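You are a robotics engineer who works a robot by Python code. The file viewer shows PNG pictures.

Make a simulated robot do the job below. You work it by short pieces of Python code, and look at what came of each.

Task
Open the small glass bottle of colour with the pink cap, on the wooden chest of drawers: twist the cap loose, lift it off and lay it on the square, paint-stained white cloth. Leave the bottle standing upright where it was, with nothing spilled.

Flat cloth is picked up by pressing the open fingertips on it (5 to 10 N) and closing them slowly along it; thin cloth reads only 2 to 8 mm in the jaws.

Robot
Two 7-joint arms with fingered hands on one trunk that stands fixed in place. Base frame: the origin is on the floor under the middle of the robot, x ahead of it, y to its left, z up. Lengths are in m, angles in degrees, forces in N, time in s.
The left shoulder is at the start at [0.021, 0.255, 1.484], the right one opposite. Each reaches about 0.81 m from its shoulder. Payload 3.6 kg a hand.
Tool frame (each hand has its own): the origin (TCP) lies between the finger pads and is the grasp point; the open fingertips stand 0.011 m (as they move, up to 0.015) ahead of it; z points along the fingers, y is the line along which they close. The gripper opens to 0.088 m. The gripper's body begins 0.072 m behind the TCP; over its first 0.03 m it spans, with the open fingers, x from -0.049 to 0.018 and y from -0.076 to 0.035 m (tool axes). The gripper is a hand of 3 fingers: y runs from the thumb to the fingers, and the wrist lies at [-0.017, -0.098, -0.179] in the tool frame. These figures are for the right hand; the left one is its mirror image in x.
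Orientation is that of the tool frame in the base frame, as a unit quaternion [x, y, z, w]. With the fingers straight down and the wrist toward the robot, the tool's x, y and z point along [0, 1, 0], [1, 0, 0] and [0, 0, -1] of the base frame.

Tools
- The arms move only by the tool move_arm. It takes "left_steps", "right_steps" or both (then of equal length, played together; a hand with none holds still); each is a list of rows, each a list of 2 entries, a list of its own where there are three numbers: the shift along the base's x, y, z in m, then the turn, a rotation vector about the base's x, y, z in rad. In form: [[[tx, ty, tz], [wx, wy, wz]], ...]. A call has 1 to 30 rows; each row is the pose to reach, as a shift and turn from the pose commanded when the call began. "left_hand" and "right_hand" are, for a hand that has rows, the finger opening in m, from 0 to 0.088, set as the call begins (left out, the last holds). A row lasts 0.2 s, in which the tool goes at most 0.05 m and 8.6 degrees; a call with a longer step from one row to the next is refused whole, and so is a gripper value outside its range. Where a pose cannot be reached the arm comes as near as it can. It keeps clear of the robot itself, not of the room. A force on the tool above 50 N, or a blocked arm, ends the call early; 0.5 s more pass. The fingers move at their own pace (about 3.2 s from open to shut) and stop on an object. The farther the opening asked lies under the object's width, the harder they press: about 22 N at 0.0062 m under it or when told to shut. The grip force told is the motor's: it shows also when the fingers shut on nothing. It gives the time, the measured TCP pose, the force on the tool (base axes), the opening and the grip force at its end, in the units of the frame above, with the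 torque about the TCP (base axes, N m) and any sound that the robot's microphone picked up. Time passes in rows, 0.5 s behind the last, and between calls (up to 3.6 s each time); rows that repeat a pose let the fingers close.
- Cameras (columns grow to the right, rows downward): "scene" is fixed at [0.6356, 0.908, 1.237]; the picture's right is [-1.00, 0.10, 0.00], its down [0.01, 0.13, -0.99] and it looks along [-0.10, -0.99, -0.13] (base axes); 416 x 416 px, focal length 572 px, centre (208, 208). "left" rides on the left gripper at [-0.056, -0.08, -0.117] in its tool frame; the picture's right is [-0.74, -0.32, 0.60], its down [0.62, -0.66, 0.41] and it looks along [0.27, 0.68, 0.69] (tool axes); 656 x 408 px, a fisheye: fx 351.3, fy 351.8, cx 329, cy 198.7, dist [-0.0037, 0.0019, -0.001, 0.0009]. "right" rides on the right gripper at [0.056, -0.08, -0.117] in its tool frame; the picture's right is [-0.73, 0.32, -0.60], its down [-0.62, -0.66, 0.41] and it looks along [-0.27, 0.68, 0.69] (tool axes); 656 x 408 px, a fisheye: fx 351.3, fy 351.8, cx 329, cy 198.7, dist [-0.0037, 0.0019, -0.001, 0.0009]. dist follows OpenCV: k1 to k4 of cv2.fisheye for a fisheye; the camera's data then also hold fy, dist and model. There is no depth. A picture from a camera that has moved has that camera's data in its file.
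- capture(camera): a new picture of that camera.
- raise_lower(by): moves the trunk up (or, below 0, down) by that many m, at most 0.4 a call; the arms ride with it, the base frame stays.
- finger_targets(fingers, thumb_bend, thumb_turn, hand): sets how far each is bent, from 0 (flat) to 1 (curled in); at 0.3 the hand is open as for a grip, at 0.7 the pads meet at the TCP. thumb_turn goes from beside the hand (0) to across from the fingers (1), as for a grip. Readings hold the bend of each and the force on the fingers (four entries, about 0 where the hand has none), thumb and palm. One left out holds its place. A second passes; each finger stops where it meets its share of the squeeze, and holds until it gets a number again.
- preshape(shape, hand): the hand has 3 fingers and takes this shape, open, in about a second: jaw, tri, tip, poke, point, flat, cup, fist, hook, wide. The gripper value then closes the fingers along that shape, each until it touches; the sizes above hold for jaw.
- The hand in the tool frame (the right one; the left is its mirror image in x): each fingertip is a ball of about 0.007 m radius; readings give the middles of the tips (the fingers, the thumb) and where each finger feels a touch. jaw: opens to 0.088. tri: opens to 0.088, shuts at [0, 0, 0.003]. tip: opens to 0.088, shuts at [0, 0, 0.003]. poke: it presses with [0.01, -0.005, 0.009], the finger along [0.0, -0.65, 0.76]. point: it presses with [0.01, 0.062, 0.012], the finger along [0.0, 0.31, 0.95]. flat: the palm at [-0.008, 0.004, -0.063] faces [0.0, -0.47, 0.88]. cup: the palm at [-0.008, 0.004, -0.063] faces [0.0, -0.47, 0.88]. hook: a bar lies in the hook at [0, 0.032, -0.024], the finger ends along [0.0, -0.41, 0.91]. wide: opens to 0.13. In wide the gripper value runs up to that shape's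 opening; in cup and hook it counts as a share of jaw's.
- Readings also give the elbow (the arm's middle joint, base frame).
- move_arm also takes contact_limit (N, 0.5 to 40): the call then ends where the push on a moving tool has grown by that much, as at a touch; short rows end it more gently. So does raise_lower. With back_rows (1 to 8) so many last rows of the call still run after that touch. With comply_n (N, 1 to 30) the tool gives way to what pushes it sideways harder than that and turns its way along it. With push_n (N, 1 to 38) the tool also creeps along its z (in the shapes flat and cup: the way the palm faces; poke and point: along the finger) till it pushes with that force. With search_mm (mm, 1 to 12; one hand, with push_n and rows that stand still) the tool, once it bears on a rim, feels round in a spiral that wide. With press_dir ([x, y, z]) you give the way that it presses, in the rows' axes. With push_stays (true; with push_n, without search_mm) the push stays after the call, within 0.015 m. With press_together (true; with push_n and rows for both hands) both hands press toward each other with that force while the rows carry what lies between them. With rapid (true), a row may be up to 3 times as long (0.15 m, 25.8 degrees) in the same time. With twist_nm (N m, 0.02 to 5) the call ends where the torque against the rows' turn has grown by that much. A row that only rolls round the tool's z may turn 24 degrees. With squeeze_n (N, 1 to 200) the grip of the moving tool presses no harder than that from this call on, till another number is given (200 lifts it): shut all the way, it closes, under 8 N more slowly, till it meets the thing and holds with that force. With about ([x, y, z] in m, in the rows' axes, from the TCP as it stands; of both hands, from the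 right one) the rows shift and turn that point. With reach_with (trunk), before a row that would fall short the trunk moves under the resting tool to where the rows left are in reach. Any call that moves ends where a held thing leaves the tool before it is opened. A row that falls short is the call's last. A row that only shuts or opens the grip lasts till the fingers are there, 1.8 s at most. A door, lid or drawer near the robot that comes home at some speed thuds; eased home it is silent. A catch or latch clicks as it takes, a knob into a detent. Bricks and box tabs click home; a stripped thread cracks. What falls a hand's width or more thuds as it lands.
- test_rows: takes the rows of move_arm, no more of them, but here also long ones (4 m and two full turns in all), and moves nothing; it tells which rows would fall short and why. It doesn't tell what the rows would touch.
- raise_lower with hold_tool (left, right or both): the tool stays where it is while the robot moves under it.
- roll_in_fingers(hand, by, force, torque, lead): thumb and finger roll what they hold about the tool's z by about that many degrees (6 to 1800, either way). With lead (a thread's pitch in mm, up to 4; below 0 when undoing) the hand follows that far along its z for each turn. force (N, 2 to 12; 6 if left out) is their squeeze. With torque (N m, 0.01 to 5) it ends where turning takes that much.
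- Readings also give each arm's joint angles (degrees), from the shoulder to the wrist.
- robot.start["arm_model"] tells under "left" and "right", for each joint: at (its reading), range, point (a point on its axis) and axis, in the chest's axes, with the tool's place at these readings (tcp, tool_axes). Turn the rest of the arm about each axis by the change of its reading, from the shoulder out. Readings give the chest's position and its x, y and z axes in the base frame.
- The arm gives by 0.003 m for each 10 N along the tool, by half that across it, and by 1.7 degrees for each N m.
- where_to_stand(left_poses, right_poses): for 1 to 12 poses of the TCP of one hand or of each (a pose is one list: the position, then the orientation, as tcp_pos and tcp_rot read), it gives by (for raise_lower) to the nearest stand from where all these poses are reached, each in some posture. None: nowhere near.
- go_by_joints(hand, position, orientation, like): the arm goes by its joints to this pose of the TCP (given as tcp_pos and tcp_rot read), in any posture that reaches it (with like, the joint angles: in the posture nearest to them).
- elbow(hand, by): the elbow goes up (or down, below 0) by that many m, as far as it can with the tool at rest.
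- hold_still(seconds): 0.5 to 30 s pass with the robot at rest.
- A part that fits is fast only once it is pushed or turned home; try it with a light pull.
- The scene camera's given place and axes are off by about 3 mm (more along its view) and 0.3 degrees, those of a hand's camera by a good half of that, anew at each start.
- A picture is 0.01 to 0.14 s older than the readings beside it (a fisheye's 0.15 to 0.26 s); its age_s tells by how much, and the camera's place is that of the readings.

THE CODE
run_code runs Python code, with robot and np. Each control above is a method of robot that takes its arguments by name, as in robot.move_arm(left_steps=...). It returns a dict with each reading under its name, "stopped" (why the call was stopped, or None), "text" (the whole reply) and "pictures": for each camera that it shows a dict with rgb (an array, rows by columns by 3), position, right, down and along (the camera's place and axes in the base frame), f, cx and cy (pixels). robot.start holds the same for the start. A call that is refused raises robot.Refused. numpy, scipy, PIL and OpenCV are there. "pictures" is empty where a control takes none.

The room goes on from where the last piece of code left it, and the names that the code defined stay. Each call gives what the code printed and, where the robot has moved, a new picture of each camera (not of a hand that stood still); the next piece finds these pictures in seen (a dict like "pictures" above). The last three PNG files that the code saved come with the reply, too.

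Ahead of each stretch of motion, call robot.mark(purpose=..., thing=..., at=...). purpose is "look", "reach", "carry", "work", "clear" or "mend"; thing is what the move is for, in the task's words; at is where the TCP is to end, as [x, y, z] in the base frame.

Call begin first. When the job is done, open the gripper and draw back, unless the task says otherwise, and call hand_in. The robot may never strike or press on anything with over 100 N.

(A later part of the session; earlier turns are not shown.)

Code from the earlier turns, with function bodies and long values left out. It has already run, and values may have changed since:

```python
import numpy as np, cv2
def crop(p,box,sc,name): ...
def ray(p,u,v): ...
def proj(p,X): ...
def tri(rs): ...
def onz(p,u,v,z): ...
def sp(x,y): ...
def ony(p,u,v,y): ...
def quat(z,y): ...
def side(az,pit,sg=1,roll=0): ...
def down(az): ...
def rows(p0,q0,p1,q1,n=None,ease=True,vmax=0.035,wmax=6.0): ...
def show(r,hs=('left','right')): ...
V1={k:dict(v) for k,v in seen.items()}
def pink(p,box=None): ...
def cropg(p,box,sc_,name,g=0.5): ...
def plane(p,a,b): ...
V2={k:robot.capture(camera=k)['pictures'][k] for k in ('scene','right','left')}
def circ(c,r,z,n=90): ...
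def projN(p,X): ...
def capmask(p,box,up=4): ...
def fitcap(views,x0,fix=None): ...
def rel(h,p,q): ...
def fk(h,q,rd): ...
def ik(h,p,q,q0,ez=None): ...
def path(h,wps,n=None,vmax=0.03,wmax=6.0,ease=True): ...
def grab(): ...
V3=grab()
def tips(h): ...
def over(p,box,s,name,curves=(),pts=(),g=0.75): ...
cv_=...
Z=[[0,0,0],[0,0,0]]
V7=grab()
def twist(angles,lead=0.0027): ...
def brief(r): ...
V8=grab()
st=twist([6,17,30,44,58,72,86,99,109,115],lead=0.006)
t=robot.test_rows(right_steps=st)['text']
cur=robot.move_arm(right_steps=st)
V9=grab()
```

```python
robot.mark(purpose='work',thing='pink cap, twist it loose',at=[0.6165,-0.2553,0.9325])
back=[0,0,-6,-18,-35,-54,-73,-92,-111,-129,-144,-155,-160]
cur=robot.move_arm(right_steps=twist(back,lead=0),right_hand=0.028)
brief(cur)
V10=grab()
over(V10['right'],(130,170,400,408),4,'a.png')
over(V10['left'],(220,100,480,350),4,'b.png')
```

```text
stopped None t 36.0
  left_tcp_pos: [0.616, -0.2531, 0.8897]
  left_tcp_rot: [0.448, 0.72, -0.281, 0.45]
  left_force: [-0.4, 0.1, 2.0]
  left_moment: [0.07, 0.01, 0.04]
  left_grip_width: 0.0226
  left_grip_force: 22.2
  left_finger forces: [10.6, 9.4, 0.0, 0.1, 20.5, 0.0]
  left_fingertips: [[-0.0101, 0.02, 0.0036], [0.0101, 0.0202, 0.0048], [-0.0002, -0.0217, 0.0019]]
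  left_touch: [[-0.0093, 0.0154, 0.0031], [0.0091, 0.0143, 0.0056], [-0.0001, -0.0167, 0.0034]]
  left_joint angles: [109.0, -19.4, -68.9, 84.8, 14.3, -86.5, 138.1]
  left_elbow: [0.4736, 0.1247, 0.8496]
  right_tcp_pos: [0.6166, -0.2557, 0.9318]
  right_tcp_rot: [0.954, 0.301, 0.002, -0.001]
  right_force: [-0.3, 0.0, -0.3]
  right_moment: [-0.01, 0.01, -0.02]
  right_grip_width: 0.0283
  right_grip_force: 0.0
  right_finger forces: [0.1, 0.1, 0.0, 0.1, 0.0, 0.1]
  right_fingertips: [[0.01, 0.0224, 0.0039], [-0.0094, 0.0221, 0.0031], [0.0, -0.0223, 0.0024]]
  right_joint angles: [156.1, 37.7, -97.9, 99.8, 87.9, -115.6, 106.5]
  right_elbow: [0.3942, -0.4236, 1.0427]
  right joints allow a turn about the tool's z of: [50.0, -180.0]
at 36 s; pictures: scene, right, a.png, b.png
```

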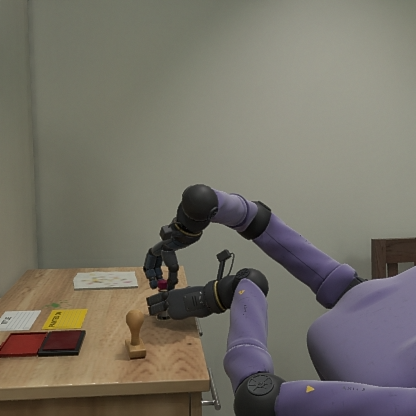

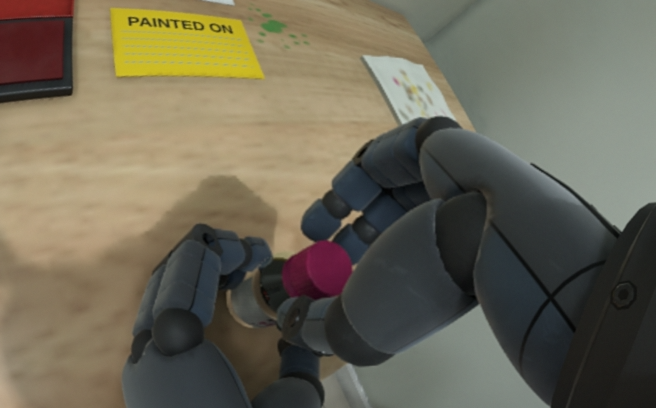

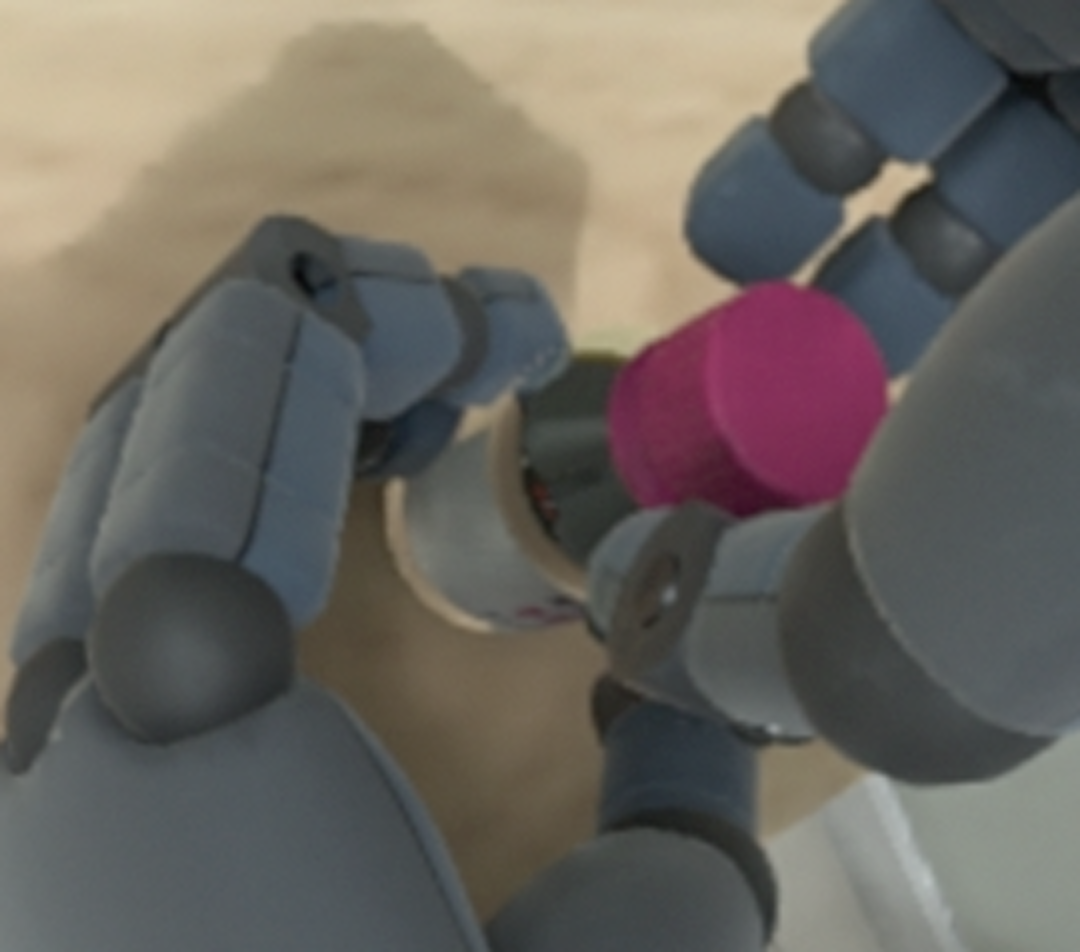

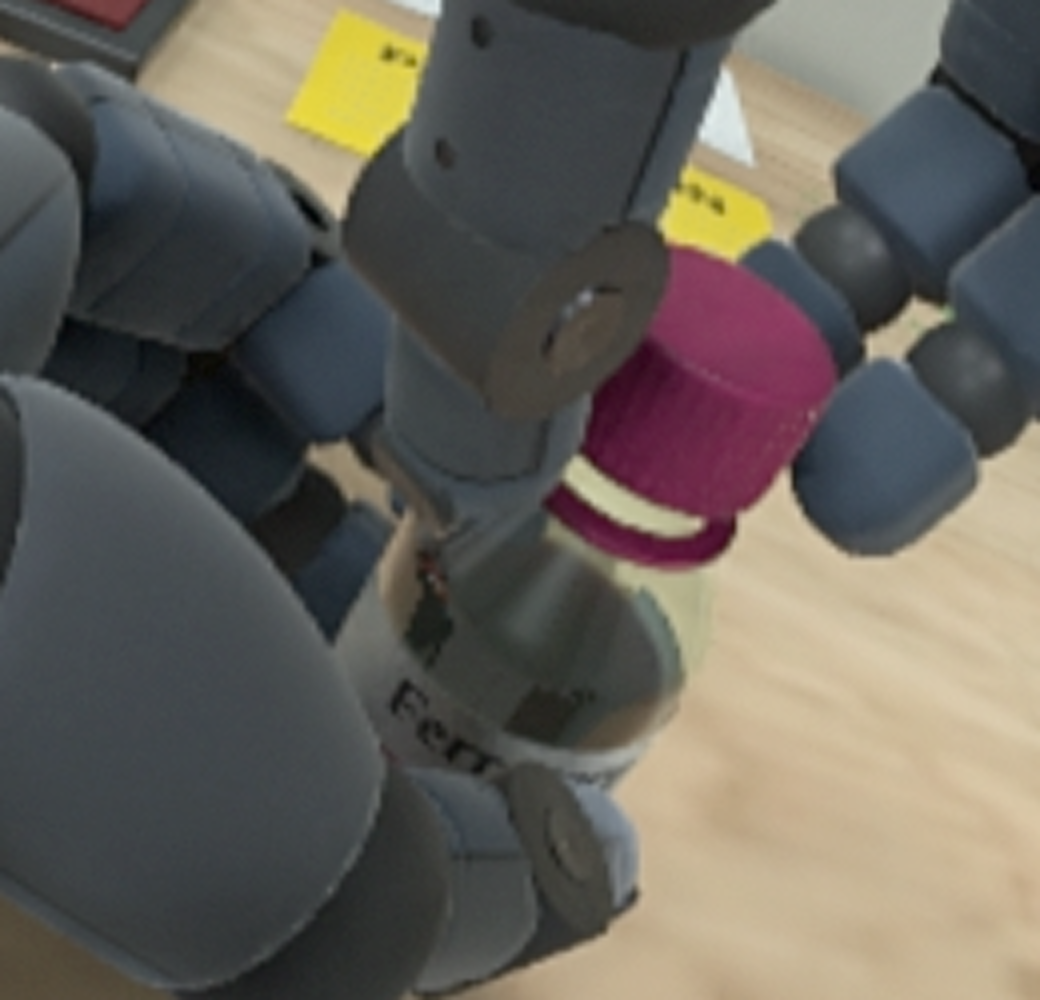

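```python
fw=[5,15,30,47,64,81,98,115,132,146,156,160]
def stroke(z0,rise):
    return [[[0,0,z0],[0,0,0]]]*4+[[[0,0,float(z0+0.0013*a/160+(rise-0.0013)*(a/160)**3)],[0,0,float(np.radians(a))]] for a in fw+[160,160]]
cur=robot.move_arm(right_steps=stroke(0.0007,0.0026),right_hand=0.0,squeeze_n=15)
brief(cur)
V11=grab()
over(V11['right'],(130,170,400,408),4,'a.png')
over(V11['left'],(220,100,480,350),4,'b.png')
```

```text
stopped None t 41.3
  left_tcp_pos: [0.6158, -0.2533, 0.8896]
  left_tcp_rot: [0.45, 0.719, -0.28, 0.45]
  left_force: [-2.2, -1.2, 1.1]
  left_mean force: [-1.92, -1.57, 0.85]
  left_moment: [0.08, -0.06, -0.03]
  left_grip_width: 0.0223
  left_grip_force: 22.2
  left_finger forces: [9.9, 9.8, 0.1, 0.1, 21.6, 0.0]
  left_fingertips: [[-0.0101, 0.02, 0.0036], [0.0101, 0.0202, 0.0048], [-0.0002, -0.0217, 0.0019]]
  left_touch: [[-0.0093, 0.0155, 0.0035], [0.0078, 0.015, 0.0054], [-0.0018, -0.018, 0.0033]]
  left_joint angles: [109.2, -19.4, -68.9, 84.9, 14.2, -86.6, 138.0]
  left_elbow: [0.4736, 0.1247, 0.8496]
  right_tcp_pos: [0.6157, -0.2553, 0.9354]
  right_tcp_rot: [-0.13, 0.991, 0.002, -0.002]
  right_force: [1.1, 1.7, -0.1]
  right_mean force: [1.33, 0.9, 0.0]
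  right_moment: [0.01, 0.03, 0.0]
  right_grip_width: 0.0131
  right_grip_force: 10.4
  right_finger forces: [7.9, 5.3, 0.0, 0.0, 11.2, 0.0]
  right_fingertips: [[0.0093, 0.012, 0.0041], [-0.0094, 0.0119, 0.004], [0.0001, -0.0178, 0.0021]]
  right_touch: [[0.0069, 0.008, 0.0039], [-0.0059, 0.0076, 0.004], [0.0001, -0.013, 0.0013]]
  right_joint angles: [134.8, 40.9, -72.9, 67.5, 130.3, -107.3, -59.1]
  right_elbow: [0.4284, -0.4397, 0.9637]
  right joints allow a turn about the tool's z of: [200.0, -20.0]
at 41 s; pictures: scene, right, a.png, b.png
```

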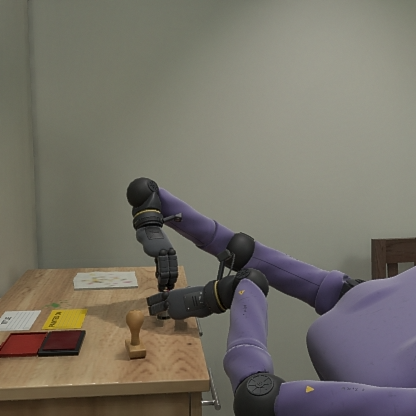

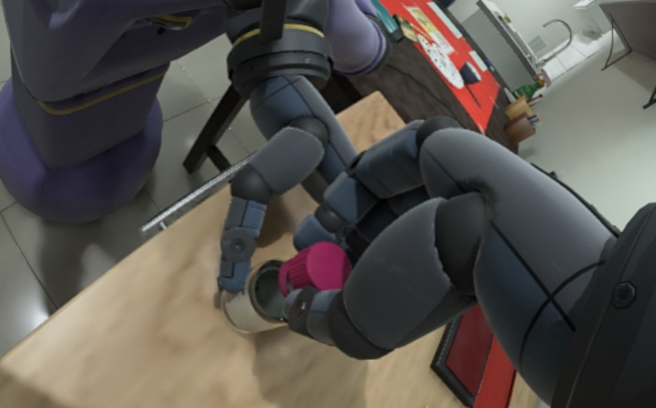

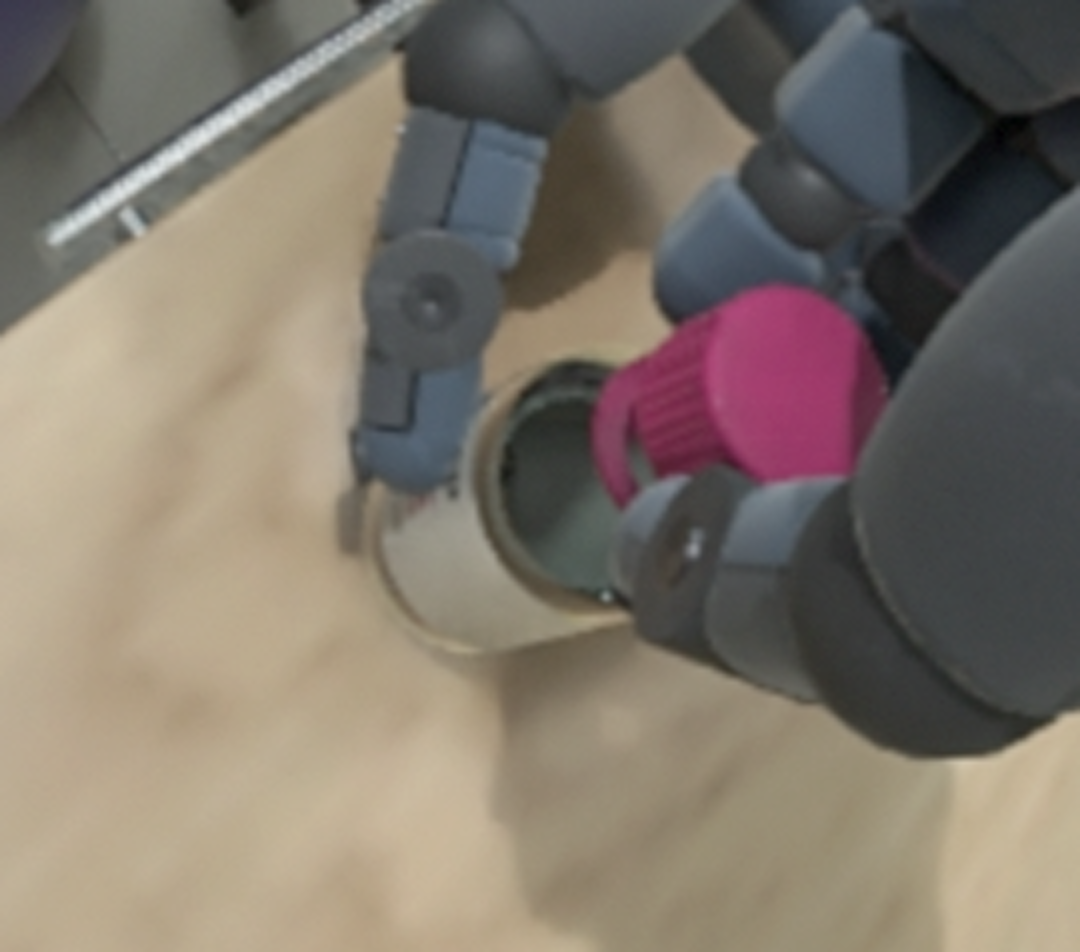

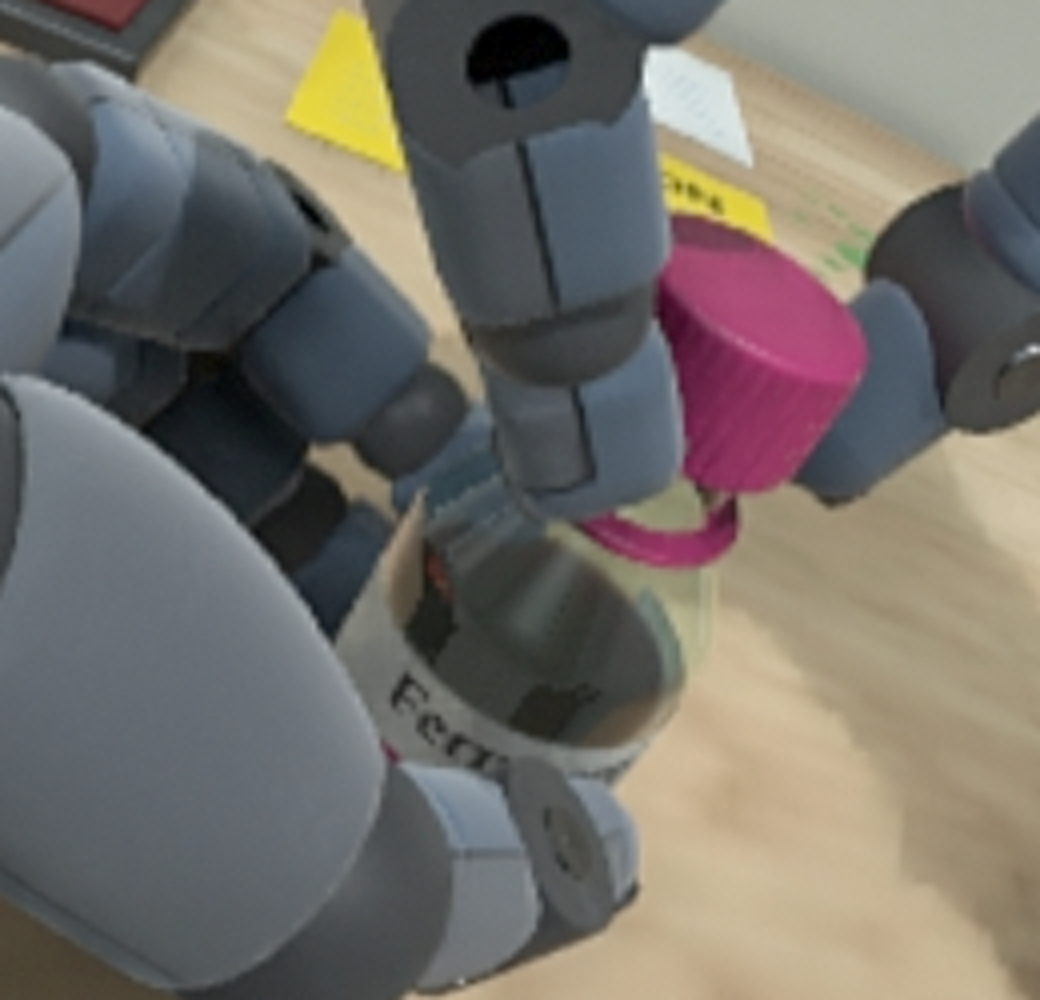

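```python
robot.mark(purpose='work',thing='pink cap, lift it off',at=[0.6162,-0.255,0.953])
cur=robot.move_arm(right_steps=[[[0.0005,0.0004,z],[0,0,0]] for z in (0.0015,0.0035,0.006,0.0095,0.0135,0.018)],contact_limit=4)
brief(cur)
V12=grab()
over(V12['right'],(130,170,400,408),4,'a.png')
over(V12['left'],(240,70,500,320),4,'b.png')
```

```text
stopped None t 43.1
  left_tcp_pos: [0.6163, -0.2529, 0.8896]
  left_tcp_rot: [0.449, 0.72, -0.281, 0.449]
  left_force: [0.5, -0.2, 0.6]
  left_moment: [0.06, -0.01, -0.01]
  left_grip_width: 0.0223
  left_grip_force: 22.1
  left_finger forces: [11.9, 9.1, 0.0, 0.0, 20.6, 0.1]
  left_fingertips: [[-0.0101, 0.02, 0.0036], [0.0101, 0.0202, 0.0048], [-0.0013, -0.0222, 0.0014]]
  left_touch: [[-0.0091, 0.0157, 0.0035], [0.0095, 0.015, 0.0047], [-0.0014, -0.0176, 0.0025]]
  left_joint angles: [109.2, -19.4, -68.8, 84.9, 14.3, -86.7, 138.0]
  left_elbow: [0.4736, 0.1247, 0.8496]
  right_tcp_pos: [0.6155, -0.255, 0.954]
  right_tcp_rot: [-0.129, 0.992, 0.002, -0.002]
  right_force: [-0.2, 0.8, 0.2]
  right_moment: [0.01, 0.0, 0.01]
  right_grip_width: 0.0129
  right_grip_force: 10.1
  right_finger forces: [8.0, 3.3, 0.0, 0.0, 10.1, 0.1]
  right_fingertips: [[0.0093, 0.012, 0.0041], [-0.0094, 0.0119, 0.004], [0.0008, -0.0188, 0.0036]]
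  right_touch: [[0.0066, 0.0081, 0.004], [-0.0061, 0.0083, 0.0044], [-0.0005, -0.0134, 0.0024]]
  right_joint angles: [137.8, 39.4, -74.7, 64.0, 131.7, -108.8, -59.6]
  right_elbow: [0.427, -0.4292, 0.975]
  right joints allow a turn about the tool's z of: [190.0, -10.0]
at 43 s; pictures: scene, right, a.png, b.png
```

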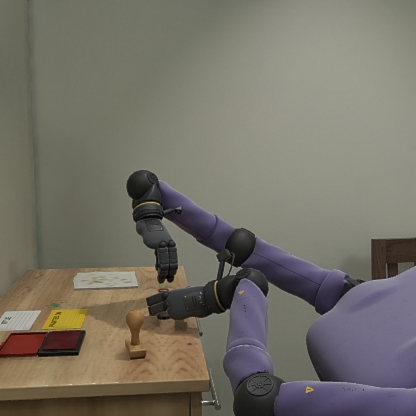

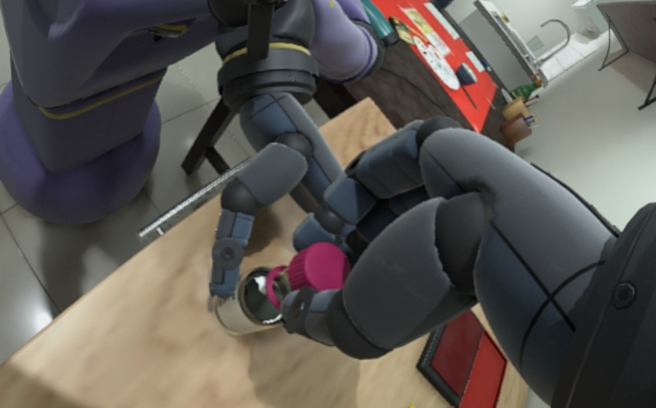

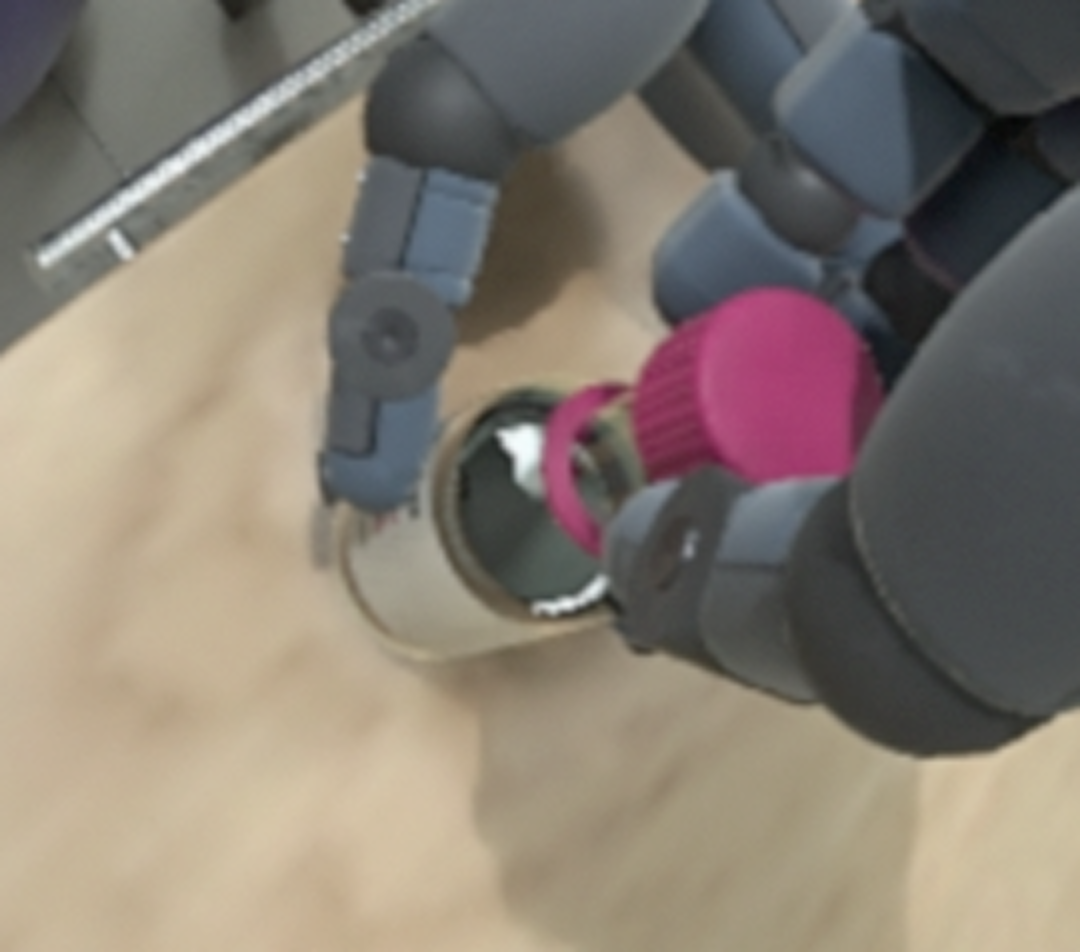

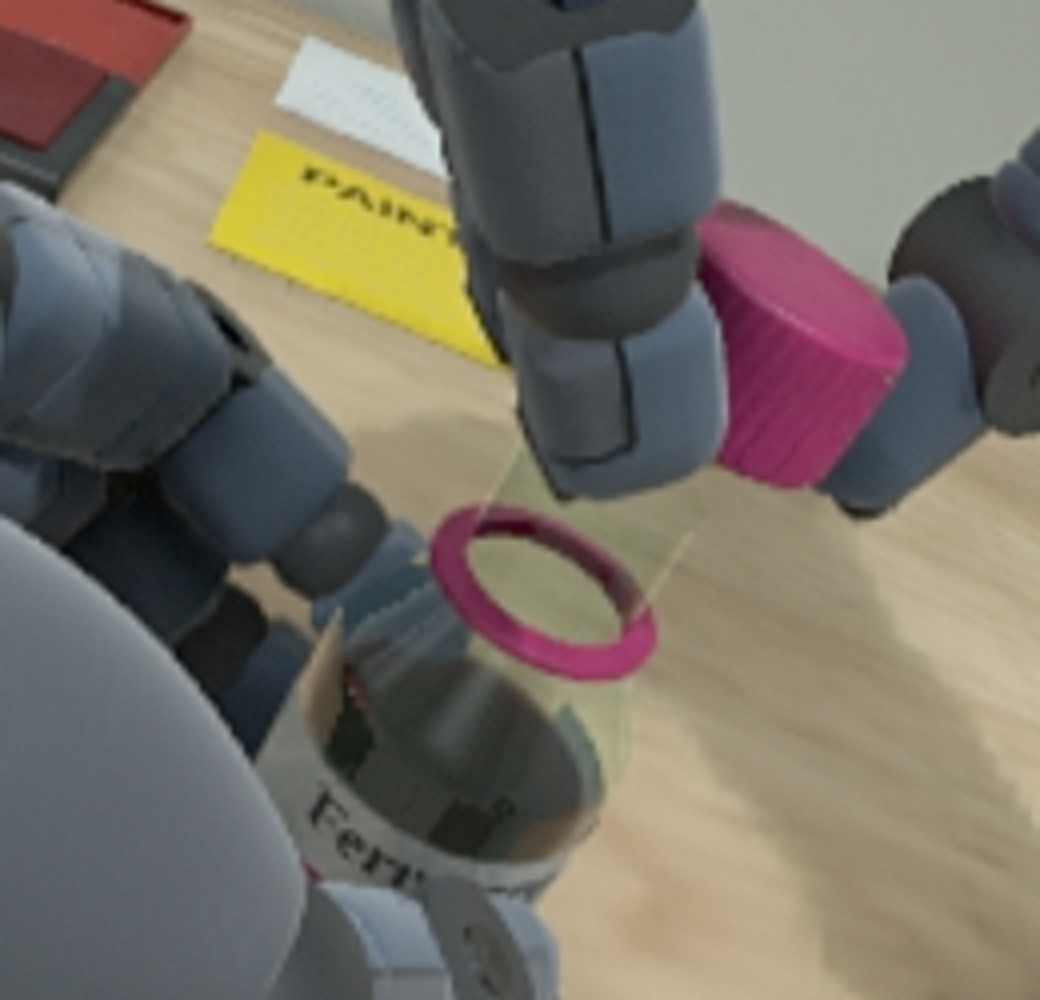

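```python
C=np.array([0.757,-0.578])
p=np.array(cur['right_tcp_pos'])
wps=[([p[0]+0.002,p[1]-0.006,0.972],down(98)),([0.635,-0.30,0.975],down(78)),([0.735,-0.53,0.94],down(-5)),([*C,0.915],down(-20)),([*C,0.897],down(-20))]
st=path('right',wps,vmax=0.03,wmax=7.5)
t=robot.test_rows(right_steps=st)['text'];print(len(st),t)
if t.startswith('every'):
    robot.mark(purpose='carry',thing='pink cap, onto the paint-stained white cloth',at=[*C,0.881])
    cur=robot.move_arm(right_steps=st)
    brief(cur)
    V13=grab()
    over(V13['right'],(130,100,460,408),3,'a.png')
    over(V13['left'],(500,170,656,350),6,'b.png')
    over(V13['scene'],(60,230,160,310),10,'c.png')
```

```text
22 every row is in reach
right fingertips at the last pose, as now bent (base frame): [[0.772, -0.573, 0.893], [0.765, -0.592, 0.893], [0.74, -0.572, 0.894]]
stopped None t 48.7
  left_tcp_pos: [0.6161, -0.2532, 0.8898]
  left_tcp_rot: [0.448, 0.72, -0.281, 0.45]
  left_force: [-0.3, -0.7, 1.4]
  left_moment: [0.02, 0.0, 0.02]
  left_grip_width: 0.0221
  left_grip_force: 22.0
  left_finger forces: [11.1, 8.8, 0.0, 0.1, 20.0, 0.0]
  left_fingertips: [[-0.0101, 0.02, 0.0036], [0.0101, 0.0202, 0.0048], [-0.0006, -0.0226, 0.0029]]
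  left_touch: [[-0.0097, 0.0151, 0.0028], [0.0091, 0.0148, 0.0048], [-0.0012, -0.0184, 0.0031]]
  left_joint angles: [109.1, -19.3, -68.8, 85.0, 14.3, -86.6, 138.0]
  left_elbow: [0.4707, 0.1265, 0.8528]
  right_tcp_pos: [0.7578, -0.5796, 0.896]
  right_tcp_rot: [0.818, 0.576, -0.004, -0.002]
  right_force: [0.3, 0.1, -0.2]
  right_moment: [0.0, 0.01, -0.02]
  right_grip_width: 0.0137
  right_grip_force: 10.8
  right_finger forces: [8.2, 3.7, 0.1, 0.0, 10.8, 0.0]
  right_fingertips: [[0.0093, 0.012, 0.0041], [-0.0094, 0.0119, 0.004], [0.0, -0.0192, 0.0018]]
  right_touch: [[0.0068, 0.0075, 0.004], [-0.0057, 0.0082, 0.0038], [0.0, -0.0128, 0.0027]]
  right_joint angles: [140.7, 44.9, -92.9, 29.3, 83.7, -75.4, 2.5]
  right_elbow: [0.4074, -0.4534, 0.9715]
  right joints allow a turn about the tool's z of: [40.0, 0.0]
at 49 s; pictures: scene, right, a.png, b.png, c.png
```

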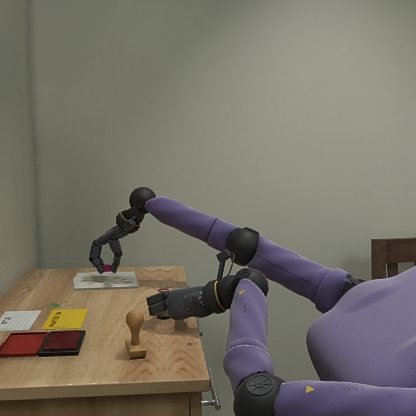

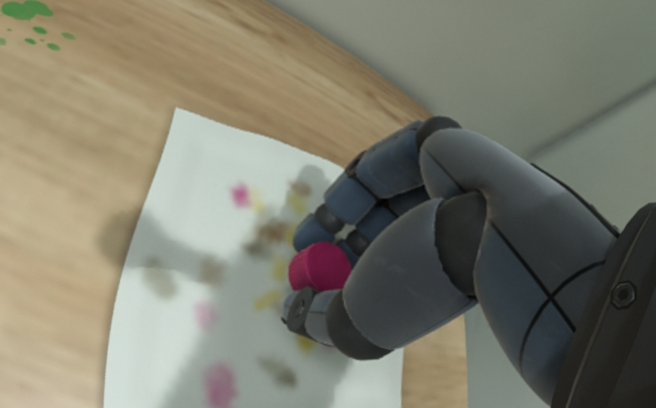

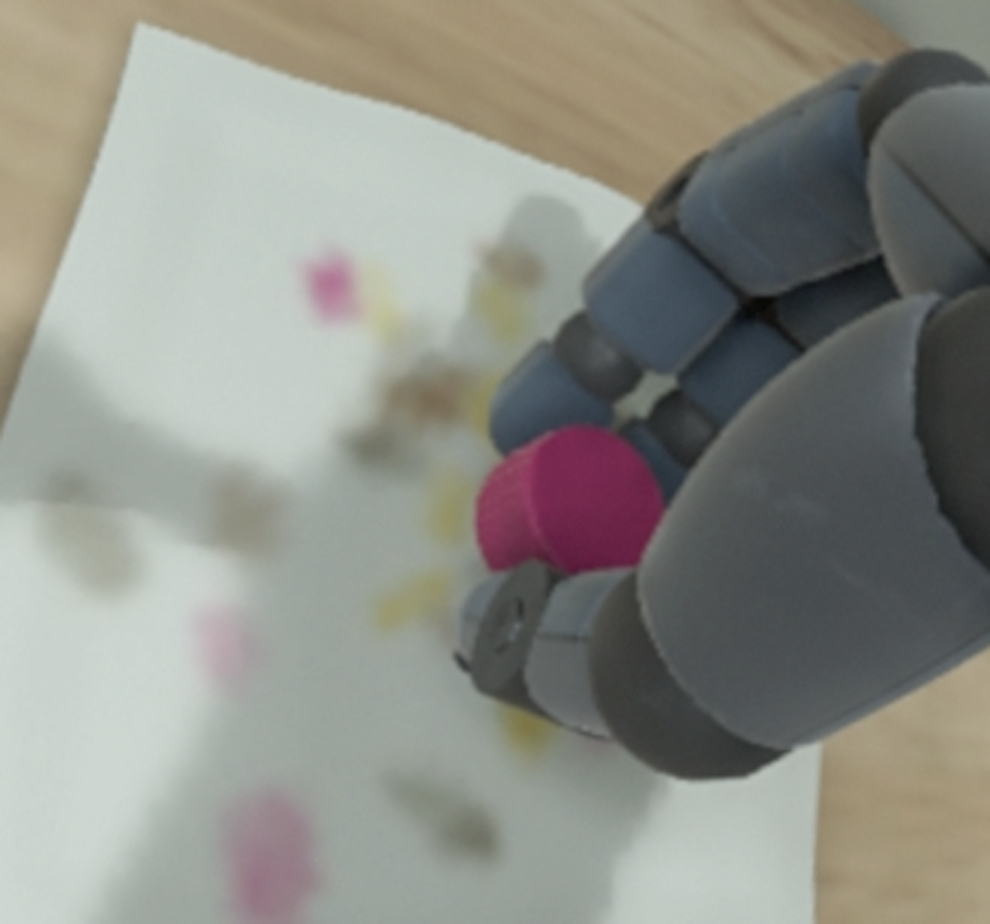

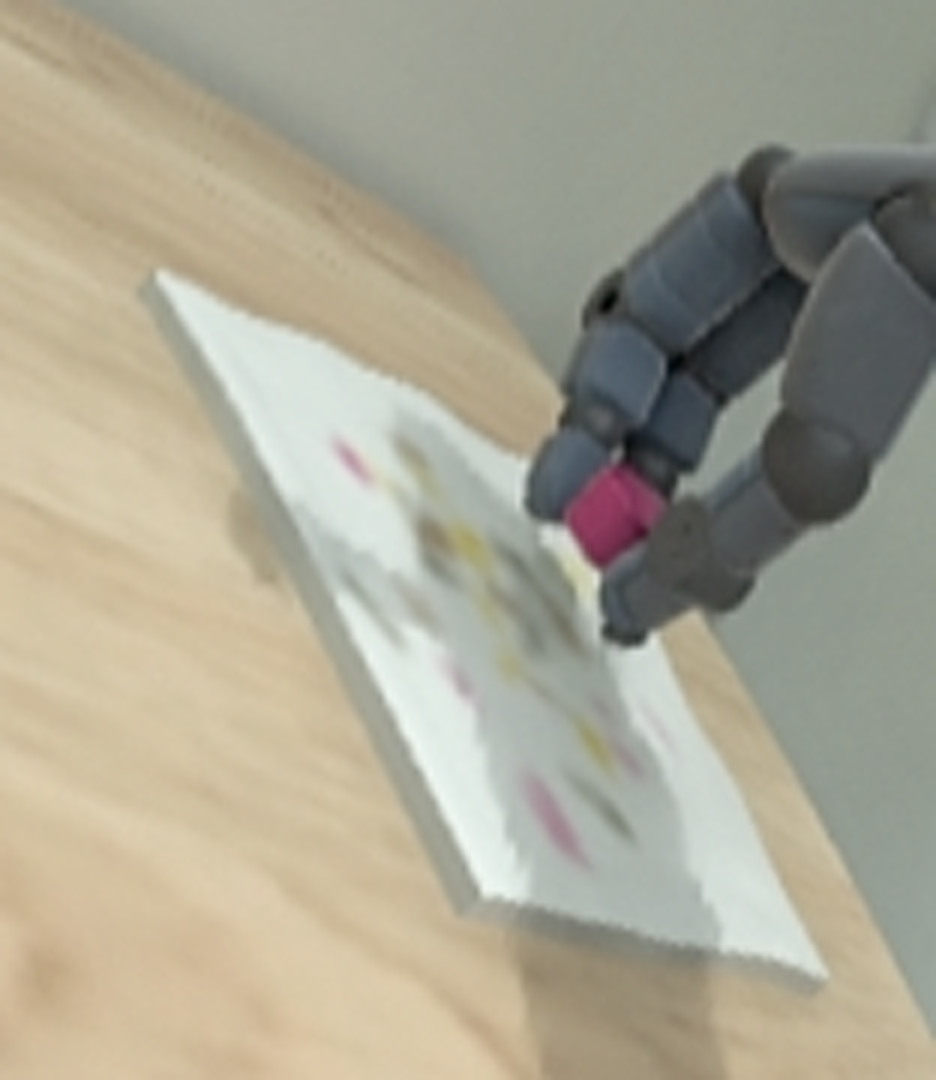

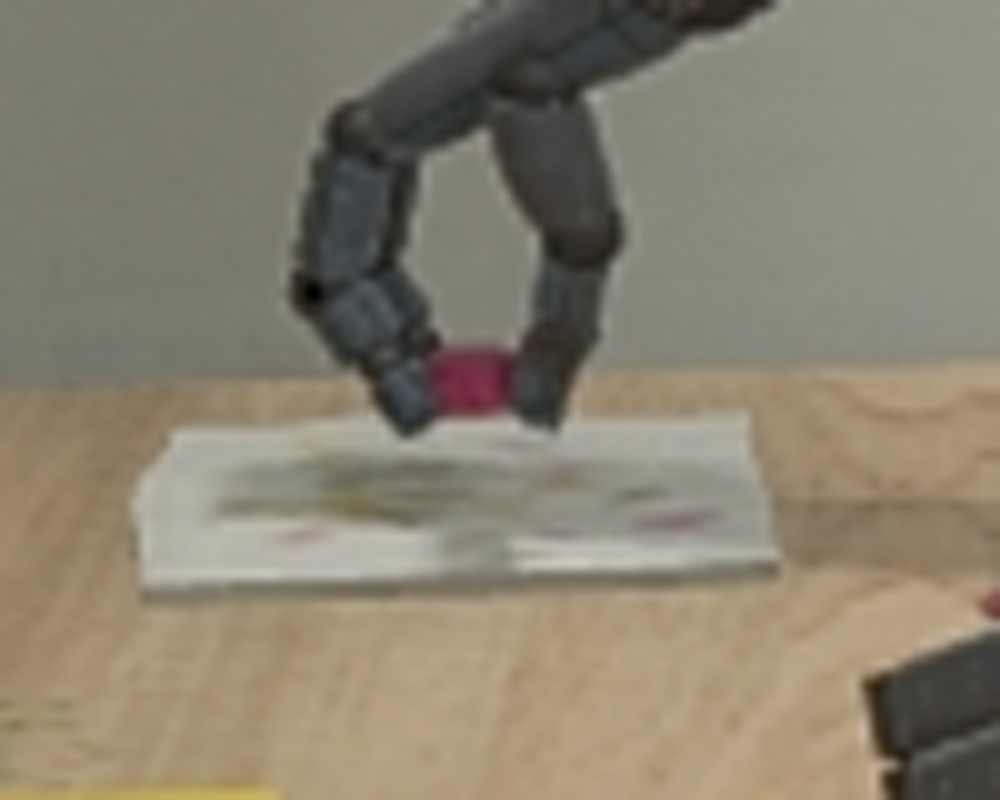

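```python
cur=robot.move_arm(right_steps=[[[0,0,-z],[0,0,0]] for z in (0.004,0.008,0.011,0.013,0.0145,0.016,0.0175,0.019,0.0205)],contact_limit=2)
brief(cur)
V14=grab()
over(V14['left'],(500,170,656,350),6,'b.png')
over(V14['scene'],(60,230,160,310),10,'c.png')
```

```text
stopped None t 51.0
  left_tcp_pos: [0.616, -0.2532, 0.8899]
  left_tcp_rot: [0.448, 0.72, -0.281, 0.45]
  left_force: [-1.1, -0.9, 1.4]
  left_moment: [-0.01, 0.0, 0.05]
  left_grip_width: 0.0222
  left_grip_force: 22.6
  left_finger forces: [10.7, 9.6, 0.0, 0.0, 20.8, 0.0]
  left_fingertips: [[-0.0101, 0.02, 0.0036], [0.0101, 0.0202, 0.0048], [-0.0007, -0.0226, 0.0022]]
  left_touch: [[-0.0089, 0.0148, 0.003], [0.0095, 0.0154, 0.0053], [0.0004, -0.0184, 0.0028]]
  left_joint angles: [109.1, -19.3, -68.8, 85.0, 14.3, -86.6, 138.0]
  left_elbow: [0.4707, 0.1265, 0.8528]
  right_tcp_pos: [0.7574, -0.5771, 0.876]
  right_tcp_rot: [0.817, 0.576, -0.004, -0.002]
  right_force: [0.0, 0.3, 0.0]
  right_moment: [0.0, -0.02, 0.03]
  right_grip_width: 0.0137
  right_grip_force: 10.6
  right_finger forces: [8.2, 3.7, 0.1, 0.0, 10.8, 0.0]
  right_fingertips: [[0.0093, 0.012, 0.0041], [-0.0094, 0.0119, 0.004], [0.0, -0.0192, 0.0018]]
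  right_touch: [[0.0071, 0.0084, 0.0038], [-0.0066, 0.0089, 0.0039], [0.0001, -0.013, 0.002]]
  right_joint angles: [138.7, 48.8, -92.7, 36.9, 82.8, -73.9, 6.6]
  right_elbow: [0.3964, -0.4693, 0.9603]
  right joints allow a turn about the tool's z of: [50.0, -10.0]
at 51 s; pictures: scene, right, b.png, c.png
```

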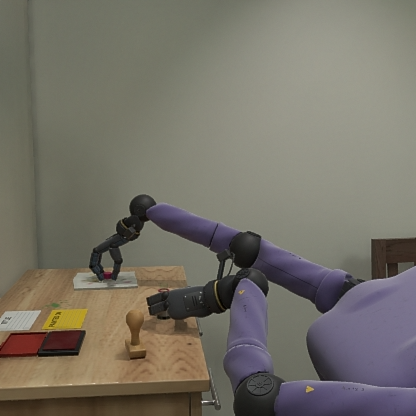

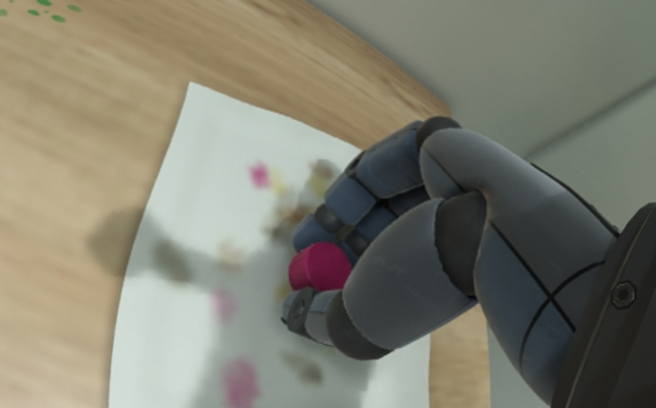

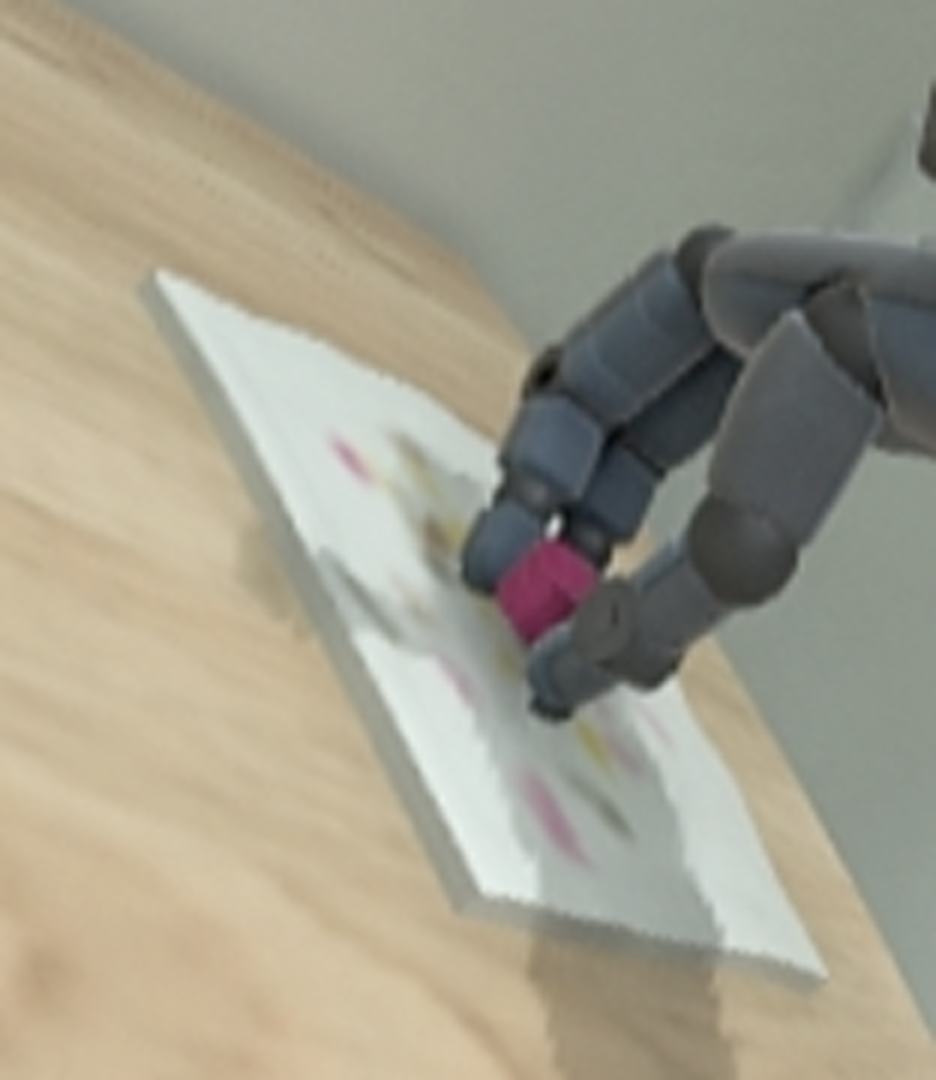

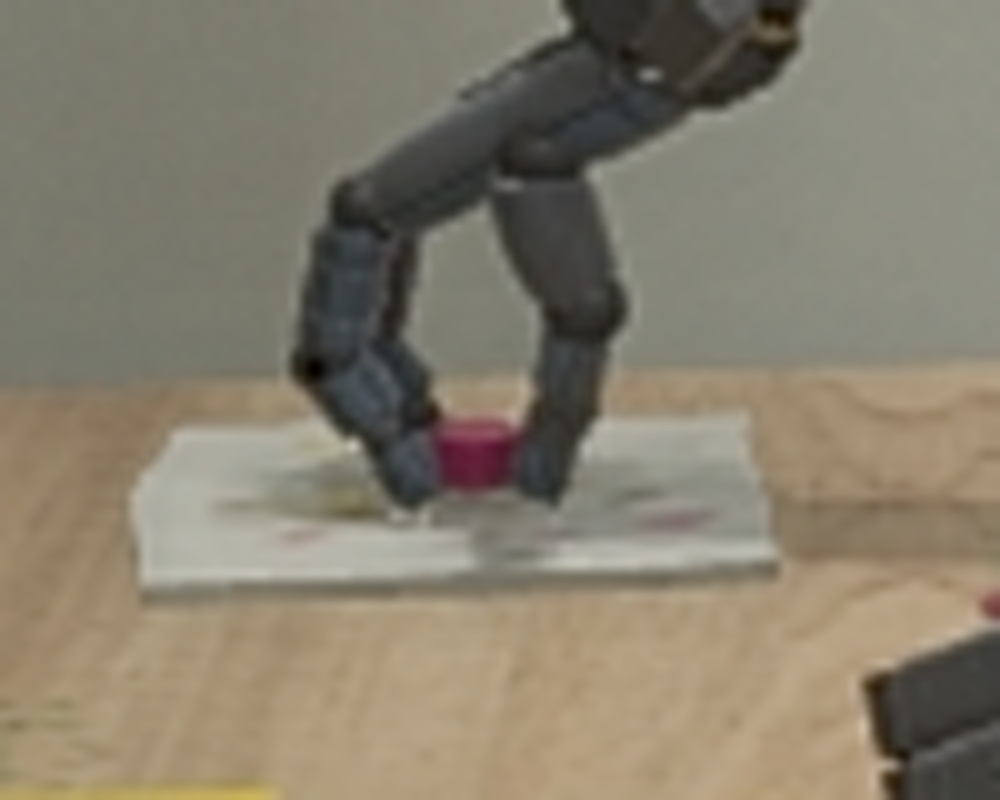

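```python
def spot(p,u,v,w=12):
    a=np.asarray(p['rgb']).astype(float)[v-w:v+w+1,u-w:u+w+1]
    s=(a[...,0]+a[...,2])/2-a[...,1]; s=np.clip(s-0.5*s.max(),0,None)
    yy,xx=np.mgrid[-w:w+1,-w:w+1];return u+(s*xx).sum()/s.sum(),v+(s*yy).sum()/s.sum()
obs=[(V14['right'],259,176),(V13['right'],240,195),(V3['right'],269,85),(V2['right'],229,122),(V1['right'],179,200)]
rs=[ray(p,*spot(p,u,v)) for p,u,v in obs]
print(tri(rs)); print(tri(rs+[ray(V14['left'],*spot(V14['left'],558,246,6))]))
```

```text
(array([ 0.8011989 , -0.54733546,  0.86035407]), [0.001, 0.0012, 0.0006, 0.0017, 0.0009])
(array([ 0.79924243, -0.54542619,  0.8640814 ]), [0.0014, 0.0018, 0.0016, 0.0011, 0.0014, 0.0018])
at 51 s; pictures: none, as the robot has not moved
```

```python
cur=robot.move_arm(right_steps=[[[0,0,-z],[0,0,0]] for z in (0.001,0.002,0.003,0.004,0.005,0.006)],contact_limit=2)
brief(cur)
V14=grab()
over(V14['left'],(500,170,656,350),6,'b.png')
over(V14['scene'],(60,230,160,310),10,'c.png')
```

```text
stopped stopped in row 4 (right hand): the force on the tool changed by as much as was asked; the commanded pose now lies on the row's line, as far along as the tool got t 52.3
  left_tcp_pos: [0.6161, -0.2532, 0.8899]
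  left_tcp_rot: [0.448, 0.72, -0.281, 0.45]
  left_force: [-0.4, -0.9, 1.3]
  left_moment: [0.0, 0.03, 0.03]
  left_grip_width: 0.0222
  left_grip_force: 21.8
  left_finger forces: [10.8, 9.5, 0.1, 0.1, 20.8, 0.0]
  left_fingertips: [[-0.0101, 0.02, 0.0036], [0.0101, 0.0202, 0.0048], [-0.0007, -0.0226, 0.0022]]
  left_touch: [[-0.0095, 0.0148, 0.0034], [0.0084, 0.015, 0.0048], [-0.0004, -0.0182, 0.0033]]
  left_joint angles: [109.1, -19.3, -68.8, 84.9, 14.3, -86.6, 138.0]
  left_elbow: [0.4707, 0.1265, 0.8528]
  right_tcp_pos: [0.7576, -0.5786, 0.875]
  right_tcp_rot: [0.817, 0.576, -0.004, -0.002]
  right_force: [-0.2, -1.1, 0.7]
  right_moment: [0.0, -0.02, 0.01]
  right_grip_width: 0.0121
  right_grip_force: 12.2
  right_finger forces: [8.4, 5.6, 0.1, 0.0, 12.3, 0.0]
  right_fingertips: [[0.0093, 0.012, 0.0041], [-0.0094, 0.0119, 0.004], [-0.0014, -0.0182, 0.0017]]
  right_touch: [[0.0079, 0.0079, 0.0038], [-0.0066, 0.0079, 0.0048], [-0.0012, -0.0128, 0.0018]]
  right_joint angles: [138.6, 49.0, -92.5, 37.2, 82.7, -73.8, 6.7]
  right_elbow: [0.3976, -0.4681, 0.9617]
  right joints allow a turn about the tool's z of: [50.0, -10.0]
  stopped in row 4 (right hand): the force on the tool changed by as much as was asked; the commanded pose now lies on the row's line, as far along as the tool got
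at 52 s; pictures: scene, b.png, c.png
```

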